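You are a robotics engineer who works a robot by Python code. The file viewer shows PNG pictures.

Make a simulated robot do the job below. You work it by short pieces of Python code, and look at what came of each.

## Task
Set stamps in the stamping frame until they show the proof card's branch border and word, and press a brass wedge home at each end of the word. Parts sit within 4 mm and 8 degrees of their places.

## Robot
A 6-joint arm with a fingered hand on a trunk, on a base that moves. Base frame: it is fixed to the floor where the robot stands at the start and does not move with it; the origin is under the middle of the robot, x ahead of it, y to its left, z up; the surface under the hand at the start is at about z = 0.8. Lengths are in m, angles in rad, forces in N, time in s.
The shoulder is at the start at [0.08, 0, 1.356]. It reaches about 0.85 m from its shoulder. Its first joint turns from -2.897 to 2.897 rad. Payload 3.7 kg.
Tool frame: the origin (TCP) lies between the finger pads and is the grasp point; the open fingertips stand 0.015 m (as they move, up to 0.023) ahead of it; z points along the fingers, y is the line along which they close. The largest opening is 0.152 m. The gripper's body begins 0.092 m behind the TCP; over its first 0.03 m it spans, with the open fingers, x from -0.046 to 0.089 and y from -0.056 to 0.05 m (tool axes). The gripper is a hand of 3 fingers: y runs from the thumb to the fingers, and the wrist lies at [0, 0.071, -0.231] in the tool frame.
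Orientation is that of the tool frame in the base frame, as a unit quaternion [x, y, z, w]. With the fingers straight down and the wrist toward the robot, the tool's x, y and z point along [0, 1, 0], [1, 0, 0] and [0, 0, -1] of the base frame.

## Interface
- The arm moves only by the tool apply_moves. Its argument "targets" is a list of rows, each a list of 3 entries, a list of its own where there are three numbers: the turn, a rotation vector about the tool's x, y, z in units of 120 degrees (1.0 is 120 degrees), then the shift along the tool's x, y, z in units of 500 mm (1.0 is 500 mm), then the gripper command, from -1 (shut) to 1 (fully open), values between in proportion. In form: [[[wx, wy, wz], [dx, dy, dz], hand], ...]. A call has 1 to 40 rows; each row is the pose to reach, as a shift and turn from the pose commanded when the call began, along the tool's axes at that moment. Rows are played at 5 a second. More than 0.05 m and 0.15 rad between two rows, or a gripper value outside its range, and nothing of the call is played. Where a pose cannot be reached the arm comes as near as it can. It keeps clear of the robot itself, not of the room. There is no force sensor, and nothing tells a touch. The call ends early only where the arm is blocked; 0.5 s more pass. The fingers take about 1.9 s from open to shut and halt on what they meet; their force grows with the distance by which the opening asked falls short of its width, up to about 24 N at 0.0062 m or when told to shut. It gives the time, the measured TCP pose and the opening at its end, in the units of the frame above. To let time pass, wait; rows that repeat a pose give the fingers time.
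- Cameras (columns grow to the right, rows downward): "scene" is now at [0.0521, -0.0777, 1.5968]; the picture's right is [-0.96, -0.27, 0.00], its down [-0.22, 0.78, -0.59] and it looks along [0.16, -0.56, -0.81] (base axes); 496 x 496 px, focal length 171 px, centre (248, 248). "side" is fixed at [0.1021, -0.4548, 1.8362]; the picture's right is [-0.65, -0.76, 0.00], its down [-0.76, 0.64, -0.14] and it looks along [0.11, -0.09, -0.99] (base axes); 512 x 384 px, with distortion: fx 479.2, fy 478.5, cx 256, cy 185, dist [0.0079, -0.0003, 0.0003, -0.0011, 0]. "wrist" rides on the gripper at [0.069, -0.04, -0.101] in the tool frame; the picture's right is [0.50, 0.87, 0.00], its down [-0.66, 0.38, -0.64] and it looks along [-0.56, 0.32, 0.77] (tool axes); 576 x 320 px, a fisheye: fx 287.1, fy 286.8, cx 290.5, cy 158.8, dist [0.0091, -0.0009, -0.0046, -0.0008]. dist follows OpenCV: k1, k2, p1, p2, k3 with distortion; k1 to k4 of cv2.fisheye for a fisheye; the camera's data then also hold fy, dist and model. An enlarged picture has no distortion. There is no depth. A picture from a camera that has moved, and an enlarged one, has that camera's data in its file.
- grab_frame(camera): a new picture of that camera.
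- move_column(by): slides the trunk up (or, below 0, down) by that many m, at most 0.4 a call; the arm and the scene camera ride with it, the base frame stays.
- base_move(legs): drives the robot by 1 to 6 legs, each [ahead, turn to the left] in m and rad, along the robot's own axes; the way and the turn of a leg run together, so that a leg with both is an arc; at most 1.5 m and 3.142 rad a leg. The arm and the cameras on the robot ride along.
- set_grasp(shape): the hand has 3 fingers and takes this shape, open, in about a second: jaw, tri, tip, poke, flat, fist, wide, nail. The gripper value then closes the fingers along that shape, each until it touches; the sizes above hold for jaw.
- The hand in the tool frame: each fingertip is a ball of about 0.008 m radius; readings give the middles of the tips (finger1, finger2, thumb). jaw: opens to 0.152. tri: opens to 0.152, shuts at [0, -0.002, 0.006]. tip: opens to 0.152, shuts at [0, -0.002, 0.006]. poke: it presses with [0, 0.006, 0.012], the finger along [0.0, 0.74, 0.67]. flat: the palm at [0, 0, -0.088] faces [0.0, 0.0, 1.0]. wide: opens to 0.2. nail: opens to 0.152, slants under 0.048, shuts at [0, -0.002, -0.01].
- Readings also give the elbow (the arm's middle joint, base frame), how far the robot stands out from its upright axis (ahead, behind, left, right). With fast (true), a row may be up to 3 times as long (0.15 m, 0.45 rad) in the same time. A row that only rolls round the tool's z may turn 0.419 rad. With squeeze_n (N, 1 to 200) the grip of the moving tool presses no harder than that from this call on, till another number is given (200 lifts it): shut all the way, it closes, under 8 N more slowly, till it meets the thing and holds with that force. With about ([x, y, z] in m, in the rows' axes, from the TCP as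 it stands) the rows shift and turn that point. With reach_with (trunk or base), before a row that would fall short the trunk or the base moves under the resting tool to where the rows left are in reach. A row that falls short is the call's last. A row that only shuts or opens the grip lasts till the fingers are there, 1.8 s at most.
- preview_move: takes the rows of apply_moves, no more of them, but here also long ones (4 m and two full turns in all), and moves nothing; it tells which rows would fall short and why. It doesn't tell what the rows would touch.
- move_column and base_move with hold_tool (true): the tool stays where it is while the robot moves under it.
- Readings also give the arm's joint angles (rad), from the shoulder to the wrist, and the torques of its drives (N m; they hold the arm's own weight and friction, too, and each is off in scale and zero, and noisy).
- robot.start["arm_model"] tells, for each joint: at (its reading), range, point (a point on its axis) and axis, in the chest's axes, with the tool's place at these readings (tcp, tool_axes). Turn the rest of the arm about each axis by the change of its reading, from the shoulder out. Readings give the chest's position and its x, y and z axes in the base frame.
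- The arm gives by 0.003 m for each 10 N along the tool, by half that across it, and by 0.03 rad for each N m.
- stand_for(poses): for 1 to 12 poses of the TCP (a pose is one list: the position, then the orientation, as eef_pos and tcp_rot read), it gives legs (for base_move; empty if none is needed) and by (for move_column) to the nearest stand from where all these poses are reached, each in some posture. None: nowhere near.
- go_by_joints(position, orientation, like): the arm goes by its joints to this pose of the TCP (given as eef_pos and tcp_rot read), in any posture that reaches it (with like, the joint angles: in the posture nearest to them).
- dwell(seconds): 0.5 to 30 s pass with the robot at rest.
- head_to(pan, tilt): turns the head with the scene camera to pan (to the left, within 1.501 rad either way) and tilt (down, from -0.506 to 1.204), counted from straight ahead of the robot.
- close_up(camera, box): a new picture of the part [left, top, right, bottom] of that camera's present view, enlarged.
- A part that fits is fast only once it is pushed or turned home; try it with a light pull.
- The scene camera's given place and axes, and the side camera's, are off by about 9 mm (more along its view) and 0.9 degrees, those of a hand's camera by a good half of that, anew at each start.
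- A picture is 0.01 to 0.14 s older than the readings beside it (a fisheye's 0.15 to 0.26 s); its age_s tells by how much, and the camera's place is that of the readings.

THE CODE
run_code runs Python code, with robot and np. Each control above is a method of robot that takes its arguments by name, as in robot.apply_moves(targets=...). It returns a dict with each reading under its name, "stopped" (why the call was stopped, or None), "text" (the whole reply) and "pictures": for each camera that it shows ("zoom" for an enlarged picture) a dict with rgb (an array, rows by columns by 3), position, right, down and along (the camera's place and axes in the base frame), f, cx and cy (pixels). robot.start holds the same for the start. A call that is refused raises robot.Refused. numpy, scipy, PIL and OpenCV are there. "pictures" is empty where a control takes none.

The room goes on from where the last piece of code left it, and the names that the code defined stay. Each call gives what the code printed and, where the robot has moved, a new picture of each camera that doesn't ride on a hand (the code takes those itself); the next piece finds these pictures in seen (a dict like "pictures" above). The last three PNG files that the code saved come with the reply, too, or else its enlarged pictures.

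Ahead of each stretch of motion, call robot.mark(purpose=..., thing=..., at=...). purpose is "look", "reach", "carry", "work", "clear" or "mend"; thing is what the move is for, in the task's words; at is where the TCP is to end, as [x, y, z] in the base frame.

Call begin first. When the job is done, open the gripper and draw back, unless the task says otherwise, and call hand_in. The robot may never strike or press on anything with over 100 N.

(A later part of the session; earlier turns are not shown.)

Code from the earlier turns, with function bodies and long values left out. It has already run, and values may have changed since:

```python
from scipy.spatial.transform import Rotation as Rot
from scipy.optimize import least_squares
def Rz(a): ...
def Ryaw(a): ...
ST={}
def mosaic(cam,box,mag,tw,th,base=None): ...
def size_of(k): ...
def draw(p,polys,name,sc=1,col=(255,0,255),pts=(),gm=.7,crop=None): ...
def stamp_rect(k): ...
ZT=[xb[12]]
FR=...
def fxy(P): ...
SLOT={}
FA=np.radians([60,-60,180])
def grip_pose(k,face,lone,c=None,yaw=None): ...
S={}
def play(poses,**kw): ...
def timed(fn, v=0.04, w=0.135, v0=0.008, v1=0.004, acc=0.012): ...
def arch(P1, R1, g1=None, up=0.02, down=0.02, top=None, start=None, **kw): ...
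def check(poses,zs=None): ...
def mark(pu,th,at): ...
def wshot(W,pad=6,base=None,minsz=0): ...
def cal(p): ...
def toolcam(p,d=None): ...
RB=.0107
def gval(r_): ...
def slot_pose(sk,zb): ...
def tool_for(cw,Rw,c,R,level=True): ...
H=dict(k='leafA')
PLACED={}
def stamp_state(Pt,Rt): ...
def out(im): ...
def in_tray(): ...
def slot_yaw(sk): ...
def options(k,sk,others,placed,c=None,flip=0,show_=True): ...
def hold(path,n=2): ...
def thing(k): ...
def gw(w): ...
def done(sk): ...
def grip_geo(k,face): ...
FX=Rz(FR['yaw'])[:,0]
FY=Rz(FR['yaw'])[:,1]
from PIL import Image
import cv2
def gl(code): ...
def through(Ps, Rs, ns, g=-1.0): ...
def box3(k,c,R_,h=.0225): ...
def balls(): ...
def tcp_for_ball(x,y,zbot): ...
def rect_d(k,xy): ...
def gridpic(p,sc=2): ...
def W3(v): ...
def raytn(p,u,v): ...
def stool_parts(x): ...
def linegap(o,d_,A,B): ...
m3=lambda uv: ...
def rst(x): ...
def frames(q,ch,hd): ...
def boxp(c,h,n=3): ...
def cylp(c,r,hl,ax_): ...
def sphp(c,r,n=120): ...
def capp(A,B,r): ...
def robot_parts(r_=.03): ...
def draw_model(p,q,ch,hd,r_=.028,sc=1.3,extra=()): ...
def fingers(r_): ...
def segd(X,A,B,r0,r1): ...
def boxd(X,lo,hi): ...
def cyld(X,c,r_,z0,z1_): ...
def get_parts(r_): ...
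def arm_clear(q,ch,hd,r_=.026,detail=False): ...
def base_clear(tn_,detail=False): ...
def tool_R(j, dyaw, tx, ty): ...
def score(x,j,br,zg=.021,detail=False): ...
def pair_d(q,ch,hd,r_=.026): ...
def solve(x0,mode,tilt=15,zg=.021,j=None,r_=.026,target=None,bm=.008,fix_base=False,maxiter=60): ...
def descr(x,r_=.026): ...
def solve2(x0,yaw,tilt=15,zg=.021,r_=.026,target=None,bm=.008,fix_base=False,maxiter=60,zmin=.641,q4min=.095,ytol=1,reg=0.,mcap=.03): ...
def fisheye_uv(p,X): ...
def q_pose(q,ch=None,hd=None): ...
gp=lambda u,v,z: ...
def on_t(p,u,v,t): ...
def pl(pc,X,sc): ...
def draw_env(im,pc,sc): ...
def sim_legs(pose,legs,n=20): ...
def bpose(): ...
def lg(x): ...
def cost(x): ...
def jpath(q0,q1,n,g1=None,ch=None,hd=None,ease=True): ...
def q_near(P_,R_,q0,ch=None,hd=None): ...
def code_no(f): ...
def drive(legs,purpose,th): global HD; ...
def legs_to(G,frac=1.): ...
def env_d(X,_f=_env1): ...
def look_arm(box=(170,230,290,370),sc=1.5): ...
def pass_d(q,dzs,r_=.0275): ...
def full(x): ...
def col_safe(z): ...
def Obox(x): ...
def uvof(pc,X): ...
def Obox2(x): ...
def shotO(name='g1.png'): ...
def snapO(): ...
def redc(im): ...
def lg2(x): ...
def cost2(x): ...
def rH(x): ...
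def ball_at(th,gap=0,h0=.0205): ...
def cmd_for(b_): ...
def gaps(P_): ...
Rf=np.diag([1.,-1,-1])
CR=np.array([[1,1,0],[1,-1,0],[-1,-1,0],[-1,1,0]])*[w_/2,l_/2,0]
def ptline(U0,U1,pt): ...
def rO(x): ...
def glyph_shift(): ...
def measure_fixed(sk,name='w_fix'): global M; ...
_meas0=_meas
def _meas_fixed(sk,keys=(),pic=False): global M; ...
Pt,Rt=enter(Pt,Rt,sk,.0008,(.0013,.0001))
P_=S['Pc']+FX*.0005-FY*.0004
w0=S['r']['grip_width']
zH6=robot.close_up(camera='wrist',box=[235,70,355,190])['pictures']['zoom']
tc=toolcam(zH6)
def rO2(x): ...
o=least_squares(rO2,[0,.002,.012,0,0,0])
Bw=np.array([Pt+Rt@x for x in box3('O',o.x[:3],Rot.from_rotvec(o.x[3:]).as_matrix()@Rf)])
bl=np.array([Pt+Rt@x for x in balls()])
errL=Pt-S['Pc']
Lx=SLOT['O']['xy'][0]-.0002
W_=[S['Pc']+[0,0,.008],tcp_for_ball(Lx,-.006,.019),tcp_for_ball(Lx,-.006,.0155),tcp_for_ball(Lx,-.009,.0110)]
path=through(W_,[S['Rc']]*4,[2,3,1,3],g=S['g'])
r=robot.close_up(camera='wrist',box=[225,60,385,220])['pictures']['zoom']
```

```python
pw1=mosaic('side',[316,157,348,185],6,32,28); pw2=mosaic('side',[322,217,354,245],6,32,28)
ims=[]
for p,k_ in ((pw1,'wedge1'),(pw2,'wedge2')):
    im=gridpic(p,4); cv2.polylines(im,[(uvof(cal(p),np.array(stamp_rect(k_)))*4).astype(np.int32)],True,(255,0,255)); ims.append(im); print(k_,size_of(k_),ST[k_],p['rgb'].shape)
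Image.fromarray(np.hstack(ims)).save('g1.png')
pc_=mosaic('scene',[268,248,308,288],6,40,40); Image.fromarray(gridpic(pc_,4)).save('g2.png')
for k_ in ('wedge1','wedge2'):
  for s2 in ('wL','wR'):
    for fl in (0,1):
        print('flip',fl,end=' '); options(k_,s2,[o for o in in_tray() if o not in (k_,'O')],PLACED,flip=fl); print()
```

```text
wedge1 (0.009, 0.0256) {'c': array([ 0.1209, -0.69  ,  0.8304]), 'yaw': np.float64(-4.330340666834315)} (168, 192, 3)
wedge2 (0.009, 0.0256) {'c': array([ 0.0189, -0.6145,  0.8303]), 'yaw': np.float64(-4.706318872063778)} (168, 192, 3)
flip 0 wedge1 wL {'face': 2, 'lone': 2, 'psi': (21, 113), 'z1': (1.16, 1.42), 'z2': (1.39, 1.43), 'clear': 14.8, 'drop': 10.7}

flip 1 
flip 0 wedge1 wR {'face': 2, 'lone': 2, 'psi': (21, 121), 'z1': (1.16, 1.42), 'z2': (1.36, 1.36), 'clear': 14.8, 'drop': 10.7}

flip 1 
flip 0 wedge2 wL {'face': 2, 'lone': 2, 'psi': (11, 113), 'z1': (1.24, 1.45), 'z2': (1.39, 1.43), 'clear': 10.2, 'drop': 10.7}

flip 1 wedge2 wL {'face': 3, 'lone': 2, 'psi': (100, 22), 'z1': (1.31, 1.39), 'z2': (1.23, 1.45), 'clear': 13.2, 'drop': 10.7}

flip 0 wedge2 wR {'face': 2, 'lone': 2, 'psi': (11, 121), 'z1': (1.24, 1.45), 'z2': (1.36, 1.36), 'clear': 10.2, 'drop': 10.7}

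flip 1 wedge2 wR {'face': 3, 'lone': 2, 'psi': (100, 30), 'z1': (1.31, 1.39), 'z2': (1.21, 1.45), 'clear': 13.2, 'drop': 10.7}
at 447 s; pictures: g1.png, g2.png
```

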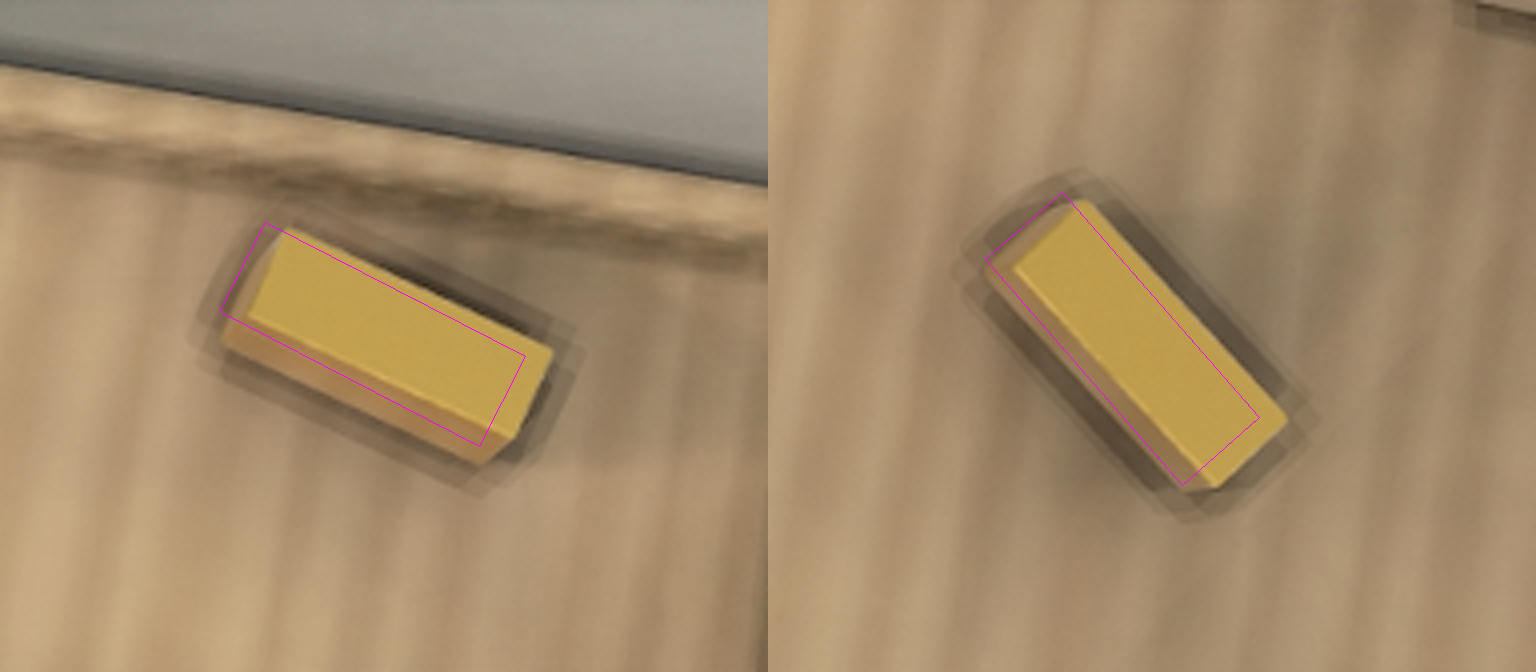

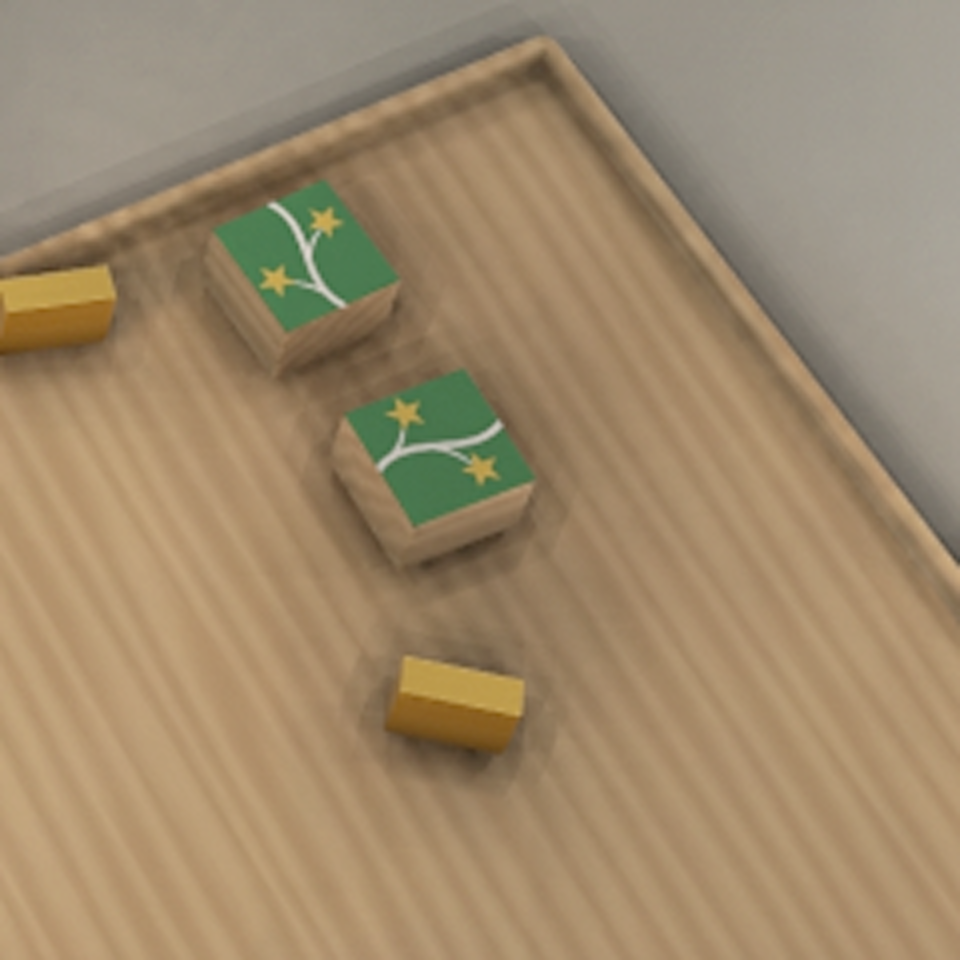

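```python
def tri_(obs):
    A=np.zeros((3,3)); b_=np.zeros(3); rr=[]
    for p,u,v in obs:
        o_=np.array(p['position']); d_=np.array(p['along'])+np.array(p['right'])*(u-p['cx'])/p['f']+np.array(p['down'])*(v-p['cy'])/p['f']; d_/=np.linalg.norm(d_); Pm=np.eye(3)-np.outer(d_,d_); A+=Pm; b_+=Pm@o_; rr.append((Pm,o_))
    X=np.linalg.solve(A,b_); return X,np.linalg.norm(rr[0][0]@(X-rr[0][1]))
cs2,cc2=cal(pw2),cal(pc_)
for a_,b_ in (((315,198),(404,655)),((522,420),(524,679)),((448,489),(524,713)),((245,269),(398,690))):
    X,e_=tri_([(cs2,a_[0]/4,a_[1]/4),(cc2,b_[0]/4,b_[1]/4)]); print(X.round(4),round(e_*1000,1))
# the same for a star stamp, whose top height is known
st2=np.array(stamp_rect('star2')); print('star2 in scene',(uvof(cc2,st2)*4).round(0))
pwS=mosaic('side',[338,194,370,226],6,32,32); im=gridpic(pwS,4); cv2.polylines(im,[(uvof(cal(pwS),st2)*4).astype(np.int32)],True,(255,0,255))
pc2=mosaic('scene',[262,254,290,290],6,28,36); im2=gridpic(pc2,5)
for k_ in ('star2','wedge1','wedge2'): cv2.polylines(im2,[(uvof(cal(pc2),np.array(stamp_rect(k_)))*5).astype(np.int32)],True,(255,0,255))
Image.fromarray(im).save('g1.png'); Image.fromarray(im2).save('g2.png')
```

```text
[ 0.0304 -0.62    0.8296] 0.2
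[ 0.0046 -0.621   0.8298] 0.4
[ 0.0042 -0.6118  0.8319] 0.1
[ 0.0301 -0.6113  0.8297] 0.6
star2 in scene [[346. 413.]
 [467. 367.]
 [539. 479.]
 [417. 527.]]
at 447 s; pictures: g1.png, g2.png
```

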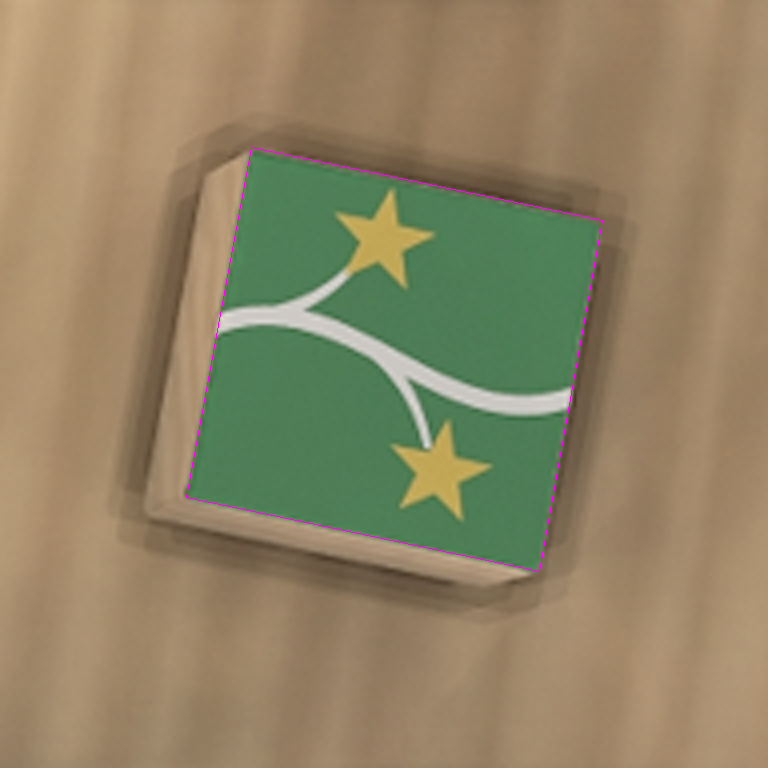

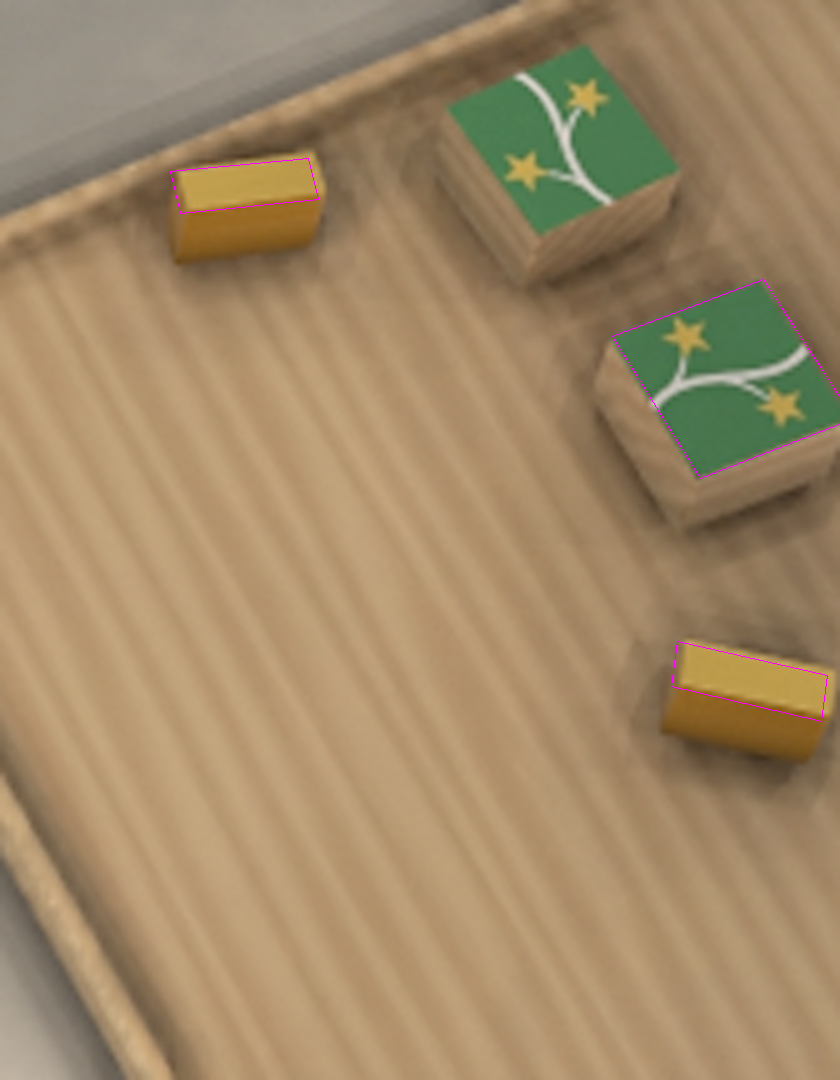

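```python
import inspect
import dis
from PIL import Image
ps=robot.grab_frame(camera='side')['pictures']['side']; 
pc_=robot.grab_frame(camera='scene')['pictures']['scene']
pw_=robot.grab_frame(camera='wrist')['pictures']['wrist']
Image.fromarray(ps['rgb']).resize((1024,768),Image.LANCZOS).save('a.png')
Image.fromarray(pc_['rgb']).resize((992,992),Image.LANCZOS).save('b.png')
Image.fromarray(pw_['rgb']).resize((1152,640),Image.LANCZOS).save('c.png')
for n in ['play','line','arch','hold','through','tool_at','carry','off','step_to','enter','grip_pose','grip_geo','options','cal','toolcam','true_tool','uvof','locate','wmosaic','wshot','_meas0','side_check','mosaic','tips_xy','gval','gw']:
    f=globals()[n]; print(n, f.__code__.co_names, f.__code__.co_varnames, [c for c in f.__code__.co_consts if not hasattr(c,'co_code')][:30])
```

```text
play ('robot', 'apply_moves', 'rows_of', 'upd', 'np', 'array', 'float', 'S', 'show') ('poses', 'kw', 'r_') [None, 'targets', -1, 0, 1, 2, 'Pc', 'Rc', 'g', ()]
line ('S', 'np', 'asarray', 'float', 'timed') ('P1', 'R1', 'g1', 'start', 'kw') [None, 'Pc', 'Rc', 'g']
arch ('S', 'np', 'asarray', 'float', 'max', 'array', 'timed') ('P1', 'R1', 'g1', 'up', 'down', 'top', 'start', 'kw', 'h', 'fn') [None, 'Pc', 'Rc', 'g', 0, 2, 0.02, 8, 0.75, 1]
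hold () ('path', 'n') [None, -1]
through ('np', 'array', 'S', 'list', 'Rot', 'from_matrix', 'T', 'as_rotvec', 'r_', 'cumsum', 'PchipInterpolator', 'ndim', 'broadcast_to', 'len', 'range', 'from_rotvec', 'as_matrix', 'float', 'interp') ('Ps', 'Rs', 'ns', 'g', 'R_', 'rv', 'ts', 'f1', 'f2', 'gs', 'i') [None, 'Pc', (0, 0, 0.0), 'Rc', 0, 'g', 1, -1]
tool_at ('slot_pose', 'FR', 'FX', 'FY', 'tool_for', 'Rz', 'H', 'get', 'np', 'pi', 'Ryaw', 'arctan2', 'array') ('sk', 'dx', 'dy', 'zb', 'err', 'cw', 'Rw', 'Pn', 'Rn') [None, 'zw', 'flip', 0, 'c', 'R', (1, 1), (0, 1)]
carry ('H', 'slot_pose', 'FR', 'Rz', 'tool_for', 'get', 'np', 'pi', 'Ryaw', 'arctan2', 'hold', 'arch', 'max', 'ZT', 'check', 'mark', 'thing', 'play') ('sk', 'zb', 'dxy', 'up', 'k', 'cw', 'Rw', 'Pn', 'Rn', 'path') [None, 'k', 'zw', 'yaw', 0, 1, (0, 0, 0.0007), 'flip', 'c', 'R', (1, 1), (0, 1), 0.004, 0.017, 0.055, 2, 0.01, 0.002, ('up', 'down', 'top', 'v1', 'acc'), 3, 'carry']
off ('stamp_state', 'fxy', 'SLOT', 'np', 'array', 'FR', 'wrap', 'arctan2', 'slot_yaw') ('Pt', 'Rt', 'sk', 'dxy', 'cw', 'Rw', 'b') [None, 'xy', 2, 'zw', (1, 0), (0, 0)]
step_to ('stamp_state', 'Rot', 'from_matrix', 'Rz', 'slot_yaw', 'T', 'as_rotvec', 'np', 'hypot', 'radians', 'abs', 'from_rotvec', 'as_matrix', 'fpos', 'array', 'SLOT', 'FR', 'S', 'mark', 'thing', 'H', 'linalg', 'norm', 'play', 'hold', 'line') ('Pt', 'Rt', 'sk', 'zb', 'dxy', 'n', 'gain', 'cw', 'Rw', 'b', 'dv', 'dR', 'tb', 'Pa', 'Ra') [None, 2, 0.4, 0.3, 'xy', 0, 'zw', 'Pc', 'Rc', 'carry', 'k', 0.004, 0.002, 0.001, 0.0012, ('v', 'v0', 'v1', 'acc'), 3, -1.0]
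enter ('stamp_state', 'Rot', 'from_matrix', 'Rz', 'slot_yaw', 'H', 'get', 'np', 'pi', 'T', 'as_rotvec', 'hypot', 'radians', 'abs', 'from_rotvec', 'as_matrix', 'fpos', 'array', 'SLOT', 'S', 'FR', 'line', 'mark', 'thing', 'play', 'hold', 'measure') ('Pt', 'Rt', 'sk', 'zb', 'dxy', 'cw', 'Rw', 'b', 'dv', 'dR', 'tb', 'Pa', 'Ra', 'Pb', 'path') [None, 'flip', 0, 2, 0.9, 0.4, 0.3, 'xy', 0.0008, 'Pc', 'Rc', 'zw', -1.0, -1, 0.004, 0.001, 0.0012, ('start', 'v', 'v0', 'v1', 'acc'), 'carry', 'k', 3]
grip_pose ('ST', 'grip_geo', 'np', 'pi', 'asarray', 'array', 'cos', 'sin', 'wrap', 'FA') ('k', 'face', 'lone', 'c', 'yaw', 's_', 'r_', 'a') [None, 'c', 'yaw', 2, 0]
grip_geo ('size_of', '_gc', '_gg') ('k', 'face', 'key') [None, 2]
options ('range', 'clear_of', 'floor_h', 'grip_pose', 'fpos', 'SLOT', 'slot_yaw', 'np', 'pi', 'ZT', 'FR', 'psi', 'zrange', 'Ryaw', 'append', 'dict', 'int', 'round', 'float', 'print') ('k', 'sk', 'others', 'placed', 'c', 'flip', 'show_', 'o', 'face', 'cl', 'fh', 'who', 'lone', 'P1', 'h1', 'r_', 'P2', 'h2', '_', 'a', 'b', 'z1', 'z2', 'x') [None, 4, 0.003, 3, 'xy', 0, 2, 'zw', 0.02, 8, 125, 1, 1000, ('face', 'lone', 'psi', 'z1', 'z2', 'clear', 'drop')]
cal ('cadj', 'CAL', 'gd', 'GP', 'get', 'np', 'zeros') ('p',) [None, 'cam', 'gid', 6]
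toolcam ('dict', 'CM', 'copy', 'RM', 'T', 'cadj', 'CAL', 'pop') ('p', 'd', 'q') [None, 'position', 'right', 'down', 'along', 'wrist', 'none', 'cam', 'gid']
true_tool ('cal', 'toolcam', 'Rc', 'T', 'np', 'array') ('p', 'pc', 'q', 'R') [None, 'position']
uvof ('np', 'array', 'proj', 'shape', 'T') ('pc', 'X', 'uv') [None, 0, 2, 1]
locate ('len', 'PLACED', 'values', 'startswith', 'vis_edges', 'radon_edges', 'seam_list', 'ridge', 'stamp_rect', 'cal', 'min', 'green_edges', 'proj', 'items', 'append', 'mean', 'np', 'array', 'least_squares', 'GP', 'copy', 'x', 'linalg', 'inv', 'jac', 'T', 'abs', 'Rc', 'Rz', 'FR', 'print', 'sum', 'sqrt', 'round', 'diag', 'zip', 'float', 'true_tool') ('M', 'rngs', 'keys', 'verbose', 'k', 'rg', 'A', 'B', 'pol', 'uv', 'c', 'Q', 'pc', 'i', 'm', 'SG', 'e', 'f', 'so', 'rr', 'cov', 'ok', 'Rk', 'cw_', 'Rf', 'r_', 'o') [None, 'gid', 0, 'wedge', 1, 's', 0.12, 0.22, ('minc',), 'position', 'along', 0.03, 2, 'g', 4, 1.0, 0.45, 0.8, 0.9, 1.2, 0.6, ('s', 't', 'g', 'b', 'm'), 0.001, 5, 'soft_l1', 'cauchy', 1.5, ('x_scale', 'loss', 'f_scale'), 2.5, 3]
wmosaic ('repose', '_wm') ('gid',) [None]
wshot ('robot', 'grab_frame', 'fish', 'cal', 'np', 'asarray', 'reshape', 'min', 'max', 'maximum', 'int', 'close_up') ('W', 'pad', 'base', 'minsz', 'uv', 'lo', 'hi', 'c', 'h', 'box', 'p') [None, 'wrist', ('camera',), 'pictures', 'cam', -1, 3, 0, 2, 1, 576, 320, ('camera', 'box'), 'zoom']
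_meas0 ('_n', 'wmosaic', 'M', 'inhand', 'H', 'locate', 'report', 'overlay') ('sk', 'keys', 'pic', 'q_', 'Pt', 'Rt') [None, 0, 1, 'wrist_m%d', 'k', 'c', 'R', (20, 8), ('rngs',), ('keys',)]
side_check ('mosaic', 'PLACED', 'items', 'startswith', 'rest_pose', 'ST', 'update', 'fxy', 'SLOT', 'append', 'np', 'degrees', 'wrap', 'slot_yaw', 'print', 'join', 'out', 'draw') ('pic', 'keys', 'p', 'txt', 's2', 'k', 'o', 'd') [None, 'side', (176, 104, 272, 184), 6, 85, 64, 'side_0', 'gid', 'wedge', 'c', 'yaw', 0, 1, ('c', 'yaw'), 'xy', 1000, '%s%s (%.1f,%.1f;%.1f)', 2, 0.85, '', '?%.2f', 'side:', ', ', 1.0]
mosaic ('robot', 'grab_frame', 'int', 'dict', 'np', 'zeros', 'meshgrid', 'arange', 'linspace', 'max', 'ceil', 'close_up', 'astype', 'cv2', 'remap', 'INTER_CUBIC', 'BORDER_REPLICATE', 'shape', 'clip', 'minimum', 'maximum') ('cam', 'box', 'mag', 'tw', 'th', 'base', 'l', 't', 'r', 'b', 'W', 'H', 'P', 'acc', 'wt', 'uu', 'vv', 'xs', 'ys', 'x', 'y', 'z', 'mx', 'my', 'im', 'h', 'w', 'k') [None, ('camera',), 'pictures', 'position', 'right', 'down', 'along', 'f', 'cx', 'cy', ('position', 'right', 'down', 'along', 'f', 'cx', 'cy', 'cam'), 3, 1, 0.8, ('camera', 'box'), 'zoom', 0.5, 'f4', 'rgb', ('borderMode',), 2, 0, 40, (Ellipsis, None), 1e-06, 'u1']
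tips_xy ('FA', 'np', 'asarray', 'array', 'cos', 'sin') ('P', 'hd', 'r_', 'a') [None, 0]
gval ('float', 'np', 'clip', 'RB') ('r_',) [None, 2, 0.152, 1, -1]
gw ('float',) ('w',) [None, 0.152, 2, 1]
at 447 s; pictures: a.png, b.png, c.png
```

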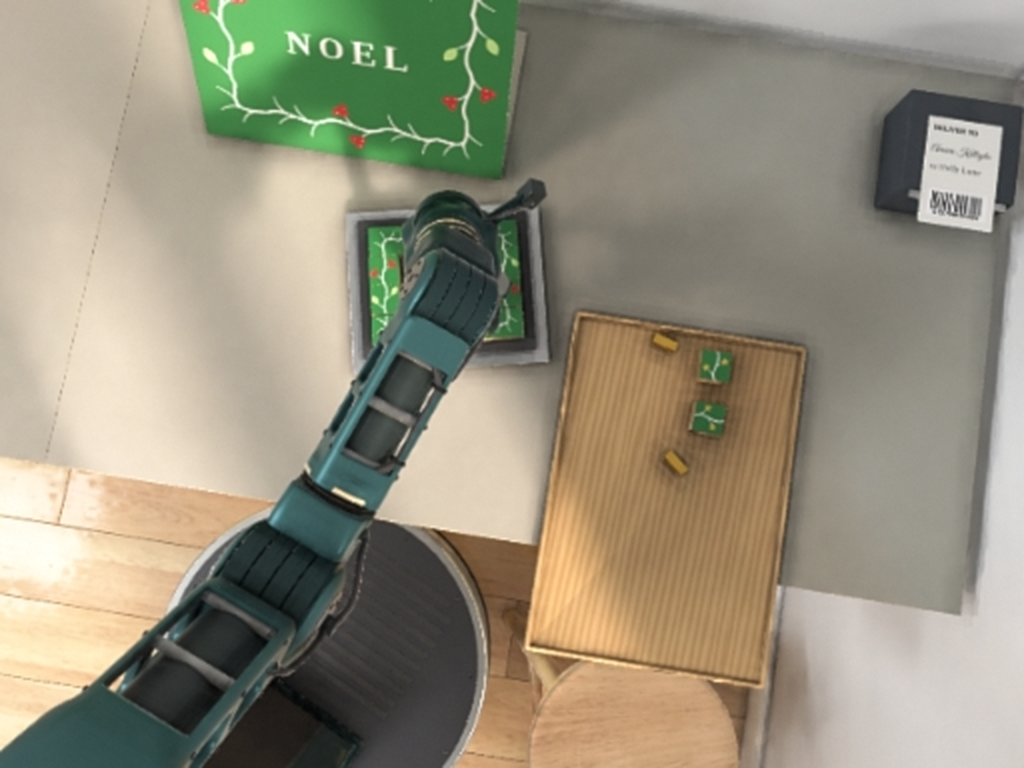

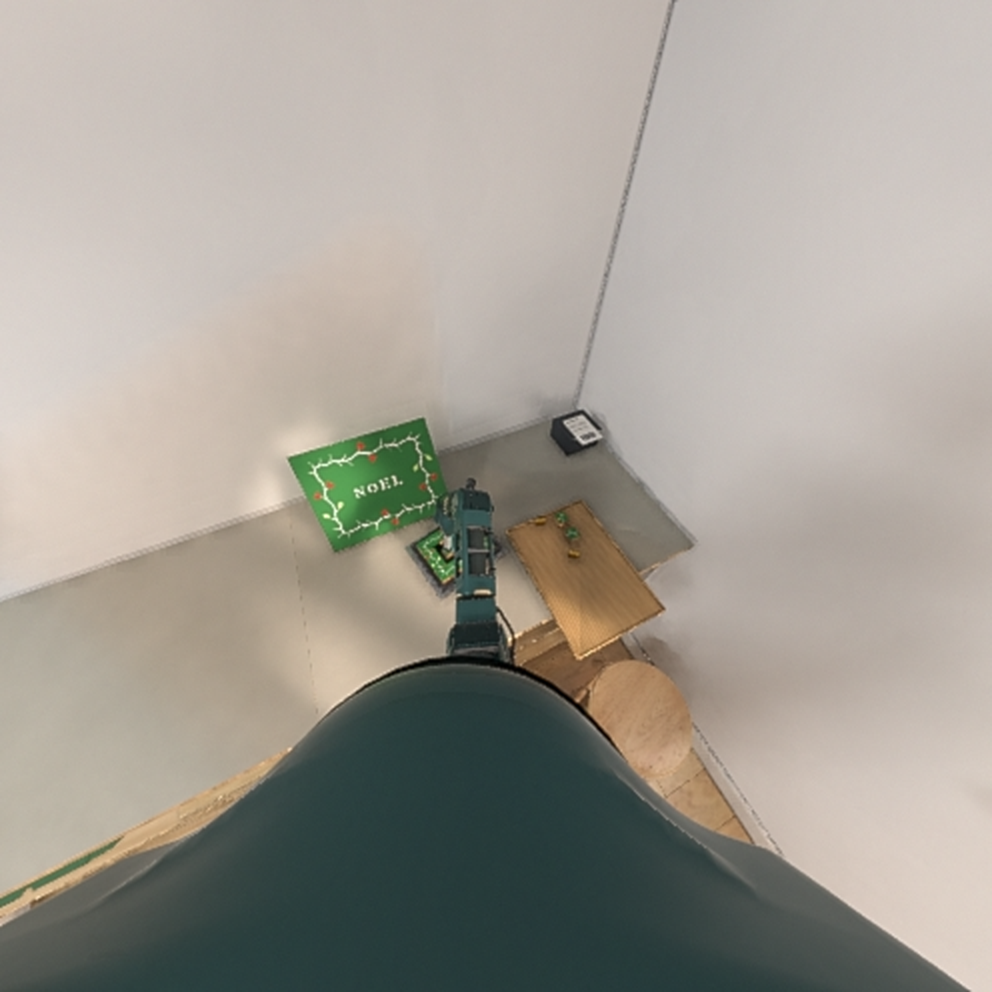

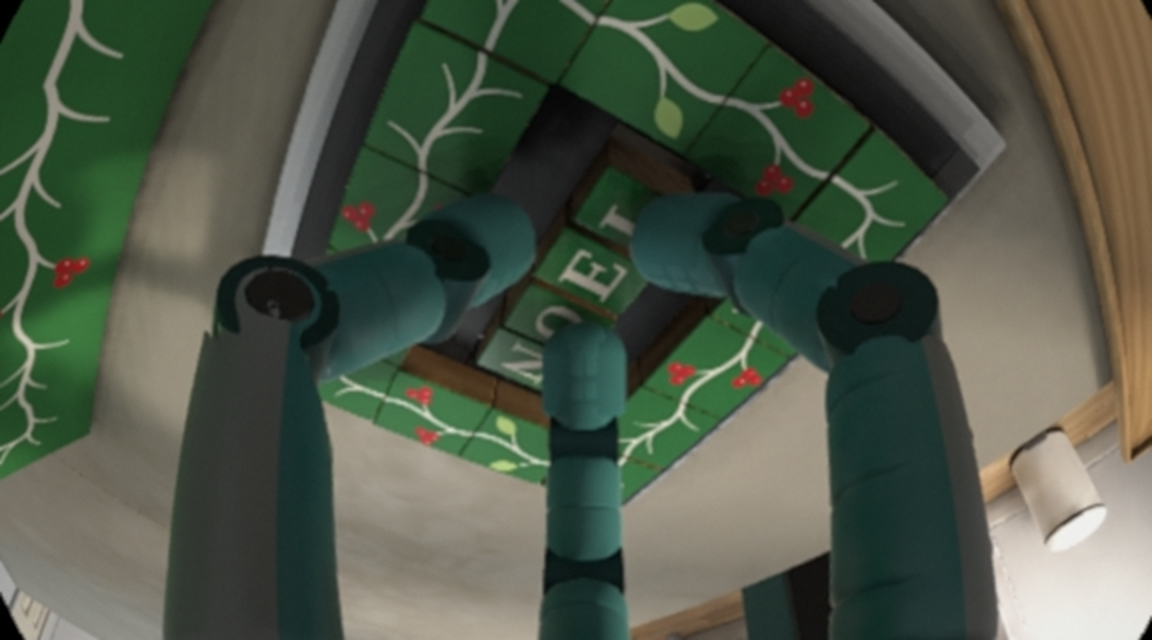

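```python
def zz(cam,box):
    p=robot.close_up(camera=cam,box=box)['pictures']['zoom']; p['cam']=cam; return p
za=zz('side',[316,156,350,186]); zb_=zz('side',[322,216,356,246])
zc=zz('scene',[260,250,282,272]); zd=zz('scene',[276,266,298,288])
def rs(a,h=480):
    return np.array(Image.fromarray(a).resize((int(a.shape[1]*h/a.shape[0]),h),Image.LANCZOS))
def gam(a,g=0.7): return (255*(a/255.)**g).astype('u1')
Image.fromarray(np.hstack([rs(gam(za['rgb'])),rs(gam(zb_['rgb']))])).save('a.png')
Image.fromarray(np.hstack([rs(gam(zc['rgb'])),rs(gam(zd['rgb']))])).save('b.png')
ze=zz('wrist',[220,40,380,200])
Image.fromarray(rs(gam(ze['rgb'],0.6),900)).save('c.png')
print(za['rgb'].shape,zc['rgb'].shape,FA,RB,ZT)
print(size_of('wedge1'),size_of('N'),size_of('O'),size_of('E'),size_of('L'))
print({k:SLOT[k] for k in SLOT if k in ('N','O','E','L') or 'xy' in SLOT[k] and abs(SLOT[k]['xy'][1])<1e-6})
print(PLACED)
print(FR,FX,FY)
```

```text
(384, 512, 3) (496, 496, 3) [ 1.0472 -1.0472  3.1416] 0.0107 [np.float64(0.8303526289017319)]
(0.009, 0.0256) (np.float64(0.016485577986531712), np.float64(0.025768834091422953)) (np.float64(0.016485577986531712), np.float64(0.025768834091422953)) (np.float64(0.016485577986531712), np.float64(0.025768834091422953)) (np.float64(0.016485577986531712), np.float64(0.025768834091422953))
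{'N': {'ty': 'N', 'ro': 0.0, 'xy': (-0.025500000000000002, 0)}, 'O': {'ty': 'O', 'ro': 0.0, 'xy': (-0.0085, 0)}, 'E': {'ty': 'E', 'ro': 0.0, 'xy': (0.0085, 0)}, 'L': {'ty': 'L', 'ro': 0.0, 'xy': (0.025500000000000002, 0)}, 'wL': {'ty': 'wedge', 'ro': 0.0, 'xy': (-0.039, 0)}, 'wR': {'ty': 'wedge', 'ro': 0.0, 'xy': (0.039, 0)}}
{(-2, -0.5): 'leafA', (-2, 1.5): 'cornC', 'N': 'N', (0, -1.5): 'berryD', (0, 1.5): 'berryA', (-1, 1.5): 'twigB', (-2, 0.5): 'berryC', (2, 0.5): 'leafB', (2, -0.5): 'berryB', (1, 1.5): 'twigD', (2, 1.5): 'cornD', (-1, -1.5): 'twigC', 'E': 'E', 'L': 'L', (1, -1.5): 'twigA', (-2, -1.5): 'cornA', (2, -1.5): 'cornB', 'O': 'O'}
{'x': np.float64(0.3187414814003196), 'y': np.float64(-0.5553931137737664), 'yaw': np.float64(-2.2100289924775263), 'zw': np.float64(0.8230039263463726), 'zf': np.float64(0.8120039263463726), 'inner_w': np.float64(0.16047760536223854), 'inner_h': np.float64(0.1279388190400807), 'isl_w': np.float64(0.09523499455993152), 'isl_h': np.float64(0.06320866851598064), 'slot_w': np.float64(0.08809269158801794), 'slot_h': np.float64(0.02689337653568303), 'outer_w': np.float64(0.18348812280846957), 'outer_h': np.float64(0.15147221513011583), 'hl': np.float64(-4.697767517634114e-06)} [-0.5966 -0.8026  0.    ] [ 0.8026 -0.5966  0.    ]
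at 447 s; pictures: a.png, b.png, c.png
```

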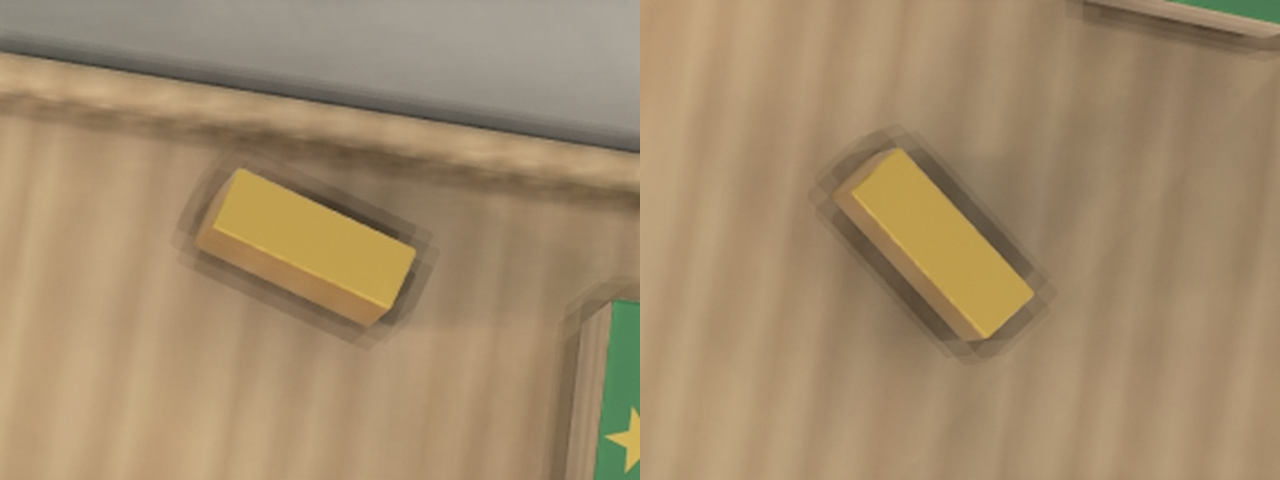

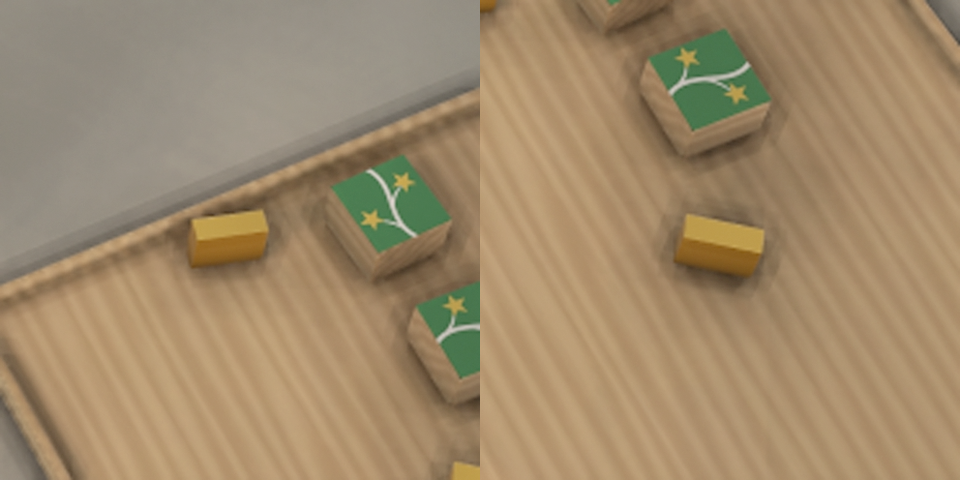

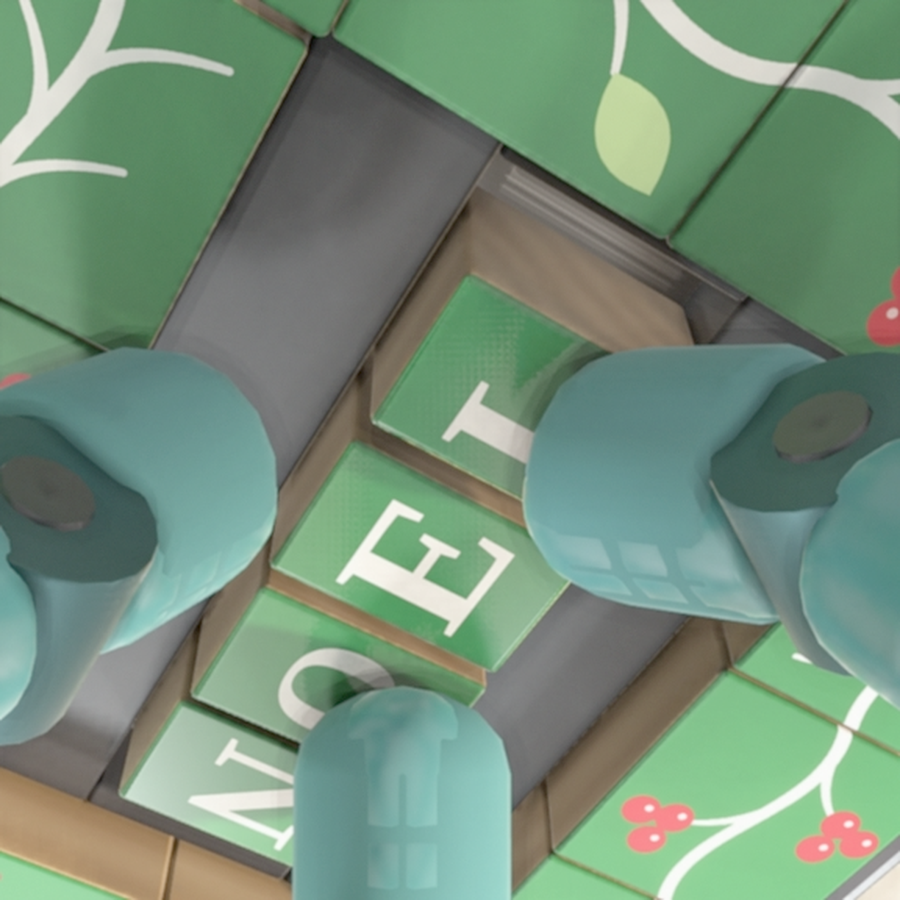

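```python
ST['wedge2']={'c':np.array([0.0173,-0.6160,0.8303]),'yaw':-4.7063+np.radians(1)}
ST['wedge1']={'c':np.array([0.1194,-0.6917,0.8304]),'yaw':-4.3303}
for f_ in range(4): print(f_,grip_geo('wedge2',f_))
print(grip_pose('wedge2',3,2))
print(in_tray())
oth=[k for k in in_tray() if k!='wedge2']
for fl in (0,1):
    for sk in ('wR','wL'):
        print('wedge2',sk,fl); o=options('wedge2',sk,oth,PLACED,flip=fl)
oth=[k for k in in_tray() if k!='wedge1']
for fl in (0,1):
    for sk in ('wR','wL'):
        print('wedge1',sk,fl); o=options('wedge1',sk,oth,PLACED,flip=fl)
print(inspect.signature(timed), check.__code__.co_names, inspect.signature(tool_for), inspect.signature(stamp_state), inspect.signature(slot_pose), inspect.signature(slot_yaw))
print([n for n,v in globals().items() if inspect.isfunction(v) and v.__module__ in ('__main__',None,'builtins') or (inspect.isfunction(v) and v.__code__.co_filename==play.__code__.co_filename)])
```

```text
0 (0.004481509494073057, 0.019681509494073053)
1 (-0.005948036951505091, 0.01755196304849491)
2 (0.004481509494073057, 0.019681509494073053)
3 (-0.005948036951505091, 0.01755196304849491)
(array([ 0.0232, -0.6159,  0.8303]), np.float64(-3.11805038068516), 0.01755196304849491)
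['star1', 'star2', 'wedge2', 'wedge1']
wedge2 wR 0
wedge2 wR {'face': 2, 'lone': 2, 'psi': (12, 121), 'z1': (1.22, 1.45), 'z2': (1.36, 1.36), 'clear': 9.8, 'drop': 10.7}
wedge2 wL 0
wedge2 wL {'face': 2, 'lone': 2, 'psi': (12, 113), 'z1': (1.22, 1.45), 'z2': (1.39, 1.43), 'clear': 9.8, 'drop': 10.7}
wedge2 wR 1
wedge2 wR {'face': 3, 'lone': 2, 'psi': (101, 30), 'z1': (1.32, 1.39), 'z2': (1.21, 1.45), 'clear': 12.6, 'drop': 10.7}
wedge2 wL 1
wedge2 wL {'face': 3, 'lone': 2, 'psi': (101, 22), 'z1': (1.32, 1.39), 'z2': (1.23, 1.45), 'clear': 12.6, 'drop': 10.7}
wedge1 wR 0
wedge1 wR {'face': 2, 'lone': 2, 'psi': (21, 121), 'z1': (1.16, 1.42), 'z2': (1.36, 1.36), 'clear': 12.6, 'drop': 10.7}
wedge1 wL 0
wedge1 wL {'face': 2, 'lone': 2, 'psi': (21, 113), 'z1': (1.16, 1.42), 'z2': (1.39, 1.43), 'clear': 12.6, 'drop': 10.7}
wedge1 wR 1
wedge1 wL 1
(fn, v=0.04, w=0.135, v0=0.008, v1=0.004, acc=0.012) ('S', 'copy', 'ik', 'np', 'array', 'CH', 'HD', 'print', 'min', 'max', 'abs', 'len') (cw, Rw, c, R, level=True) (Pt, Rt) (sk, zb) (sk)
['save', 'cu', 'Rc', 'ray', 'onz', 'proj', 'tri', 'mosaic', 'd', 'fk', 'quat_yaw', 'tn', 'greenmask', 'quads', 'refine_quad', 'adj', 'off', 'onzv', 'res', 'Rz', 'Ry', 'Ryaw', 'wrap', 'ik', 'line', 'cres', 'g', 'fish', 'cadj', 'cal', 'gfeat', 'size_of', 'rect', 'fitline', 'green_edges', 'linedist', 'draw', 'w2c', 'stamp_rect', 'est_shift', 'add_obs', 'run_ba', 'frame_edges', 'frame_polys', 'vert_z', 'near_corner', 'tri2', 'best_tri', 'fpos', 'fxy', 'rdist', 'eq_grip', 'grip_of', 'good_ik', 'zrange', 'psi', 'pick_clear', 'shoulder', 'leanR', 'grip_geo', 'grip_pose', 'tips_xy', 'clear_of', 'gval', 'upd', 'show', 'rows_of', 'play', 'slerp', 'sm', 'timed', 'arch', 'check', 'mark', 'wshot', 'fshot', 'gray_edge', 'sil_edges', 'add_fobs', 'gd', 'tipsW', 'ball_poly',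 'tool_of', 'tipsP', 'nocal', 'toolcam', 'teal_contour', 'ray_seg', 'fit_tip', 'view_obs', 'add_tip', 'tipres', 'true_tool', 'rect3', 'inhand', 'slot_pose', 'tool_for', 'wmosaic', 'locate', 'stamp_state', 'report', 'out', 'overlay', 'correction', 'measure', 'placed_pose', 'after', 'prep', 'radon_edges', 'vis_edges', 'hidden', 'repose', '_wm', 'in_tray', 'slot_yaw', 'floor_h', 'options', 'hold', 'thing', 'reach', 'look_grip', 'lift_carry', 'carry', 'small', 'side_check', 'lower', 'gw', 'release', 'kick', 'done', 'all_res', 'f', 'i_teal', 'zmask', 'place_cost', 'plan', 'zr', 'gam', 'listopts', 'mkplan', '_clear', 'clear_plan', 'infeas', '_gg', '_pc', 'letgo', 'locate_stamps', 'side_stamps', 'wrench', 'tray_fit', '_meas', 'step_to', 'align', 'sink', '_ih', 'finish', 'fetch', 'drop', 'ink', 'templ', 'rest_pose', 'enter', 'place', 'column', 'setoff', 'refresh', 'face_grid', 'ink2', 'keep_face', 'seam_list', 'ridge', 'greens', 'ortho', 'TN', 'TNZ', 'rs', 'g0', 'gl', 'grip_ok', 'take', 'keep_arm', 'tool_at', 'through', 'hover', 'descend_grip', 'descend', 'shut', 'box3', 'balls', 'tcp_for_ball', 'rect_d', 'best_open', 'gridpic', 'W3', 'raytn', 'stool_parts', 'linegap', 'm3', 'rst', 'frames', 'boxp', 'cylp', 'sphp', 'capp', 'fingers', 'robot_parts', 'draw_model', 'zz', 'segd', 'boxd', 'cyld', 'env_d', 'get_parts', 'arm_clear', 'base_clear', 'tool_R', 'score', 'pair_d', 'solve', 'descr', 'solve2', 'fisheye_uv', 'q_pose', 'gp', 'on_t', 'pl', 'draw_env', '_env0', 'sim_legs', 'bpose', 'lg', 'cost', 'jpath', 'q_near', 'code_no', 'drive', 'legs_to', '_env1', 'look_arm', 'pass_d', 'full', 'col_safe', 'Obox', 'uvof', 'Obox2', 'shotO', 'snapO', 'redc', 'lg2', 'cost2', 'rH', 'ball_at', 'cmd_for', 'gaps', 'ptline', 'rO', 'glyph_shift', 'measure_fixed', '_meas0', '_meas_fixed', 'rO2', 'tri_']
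at 447 s; pictures: none, as the robot has not moved
```

```python
k='wedge2'
Pg,hd,rg=grip_pose(k,3,2)
Ph=np.array([Pg[0]+0.001,Pg[1]+0.0015,0.852])
path=hold(arch(Ph,Ryaw(hd),gval(rg+0.007),up=0.02,down=0.01,top=0.885),3)
print(len(path)); print(check(path))
print(gval(rg+0.007))
print(np.round([p[0] for p in path[:5]],4))
```

```text
14
rows 14 margin 0.230 q4 0.76 elbow z 1.072 step 0.17
True
-0.635474656618555
[[ 0.3142 -0.5665  0.8624]
 [ 0.2989 -0.569   0.877 ]
 [ 0.2638 -0.5748  0.882 ]
 [ 0.2254 -0.5812  0.8843]
 [ 0.1869 -0.5875  0.8851]]
at 447 s; pictures: none, as the robot has not moved
```

```python
mark('reach',thing(k),Ph)
print(thing(k))
play(path)
def wedge_pts(c,yaw,h=0.023,tb=0.006,lb=0.0256,tt=0.009,lt=0.0256):
    R_=Rz(yaw); 
    top=np.array([[sx*tt/2,sy*lt/2,0] for sx,sy in ((-1,-1),(1,-1),(1,1),(-1,1))])@R_.T+c
    bot=np.array([[sx*tb/2,sy*lb/2,-h] for sx,sy in ((-1,-1),(1,-1),(1,1),(-1,1))])@R_.T+c
    return top,bot
t_,b_=wedge_pts(ST[k]['c'],ST[k]['yaw'])
pz=wshot(np.vstack([t_,b_]),pad=14)
print(pz.keys(),pz['rgb'].shape)
Image.fromarray(gam(pz['rgb'],0.7)).resize((pz['rgb'].shape[1]*2,pz['rgb'].shape[0]*2),Image.LANCZOS).save('a.png')
pw_=robot.grab_frame(camera='wrist')['pictures']['wrist']
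Image.fromarray(pw_['rgb']).resize((1152,640),Image.LANCZOS).save('c.png')
pcz=cal(pz); print(np.round(uvof(pcz,t_)*2),np.round(uvof(pcz,b_)*2))
```

```text
brass wedge
t 449.8 P [ 0.023  -0.6172  0.8528] err mm [-1.2 -2.8  0.8] rot err deg [ 0.16  0.16 -0.21] q [ 0.593  0.717  0.     0.738  0.653 -1.7    1.234] zs 1.3826 w 0.0259 tip r [21.  21.9 21.6] z [5.3 6.8 6.9]
dict_keys(['position', 'right', 'down', 'along', 'f', 'cx', 'cy', 'age_s', 'rgb', 'cam']) (576, 576, 3)
[[335. 495.]
 [216. 679.]
 [797. 957.]
 [929. 793.]] [[329. 226.]
 [257. 341.]
 [779. 609.]
 [858. 505.]]
at 450 s; pictures: scene, side, a.png, c.png
```

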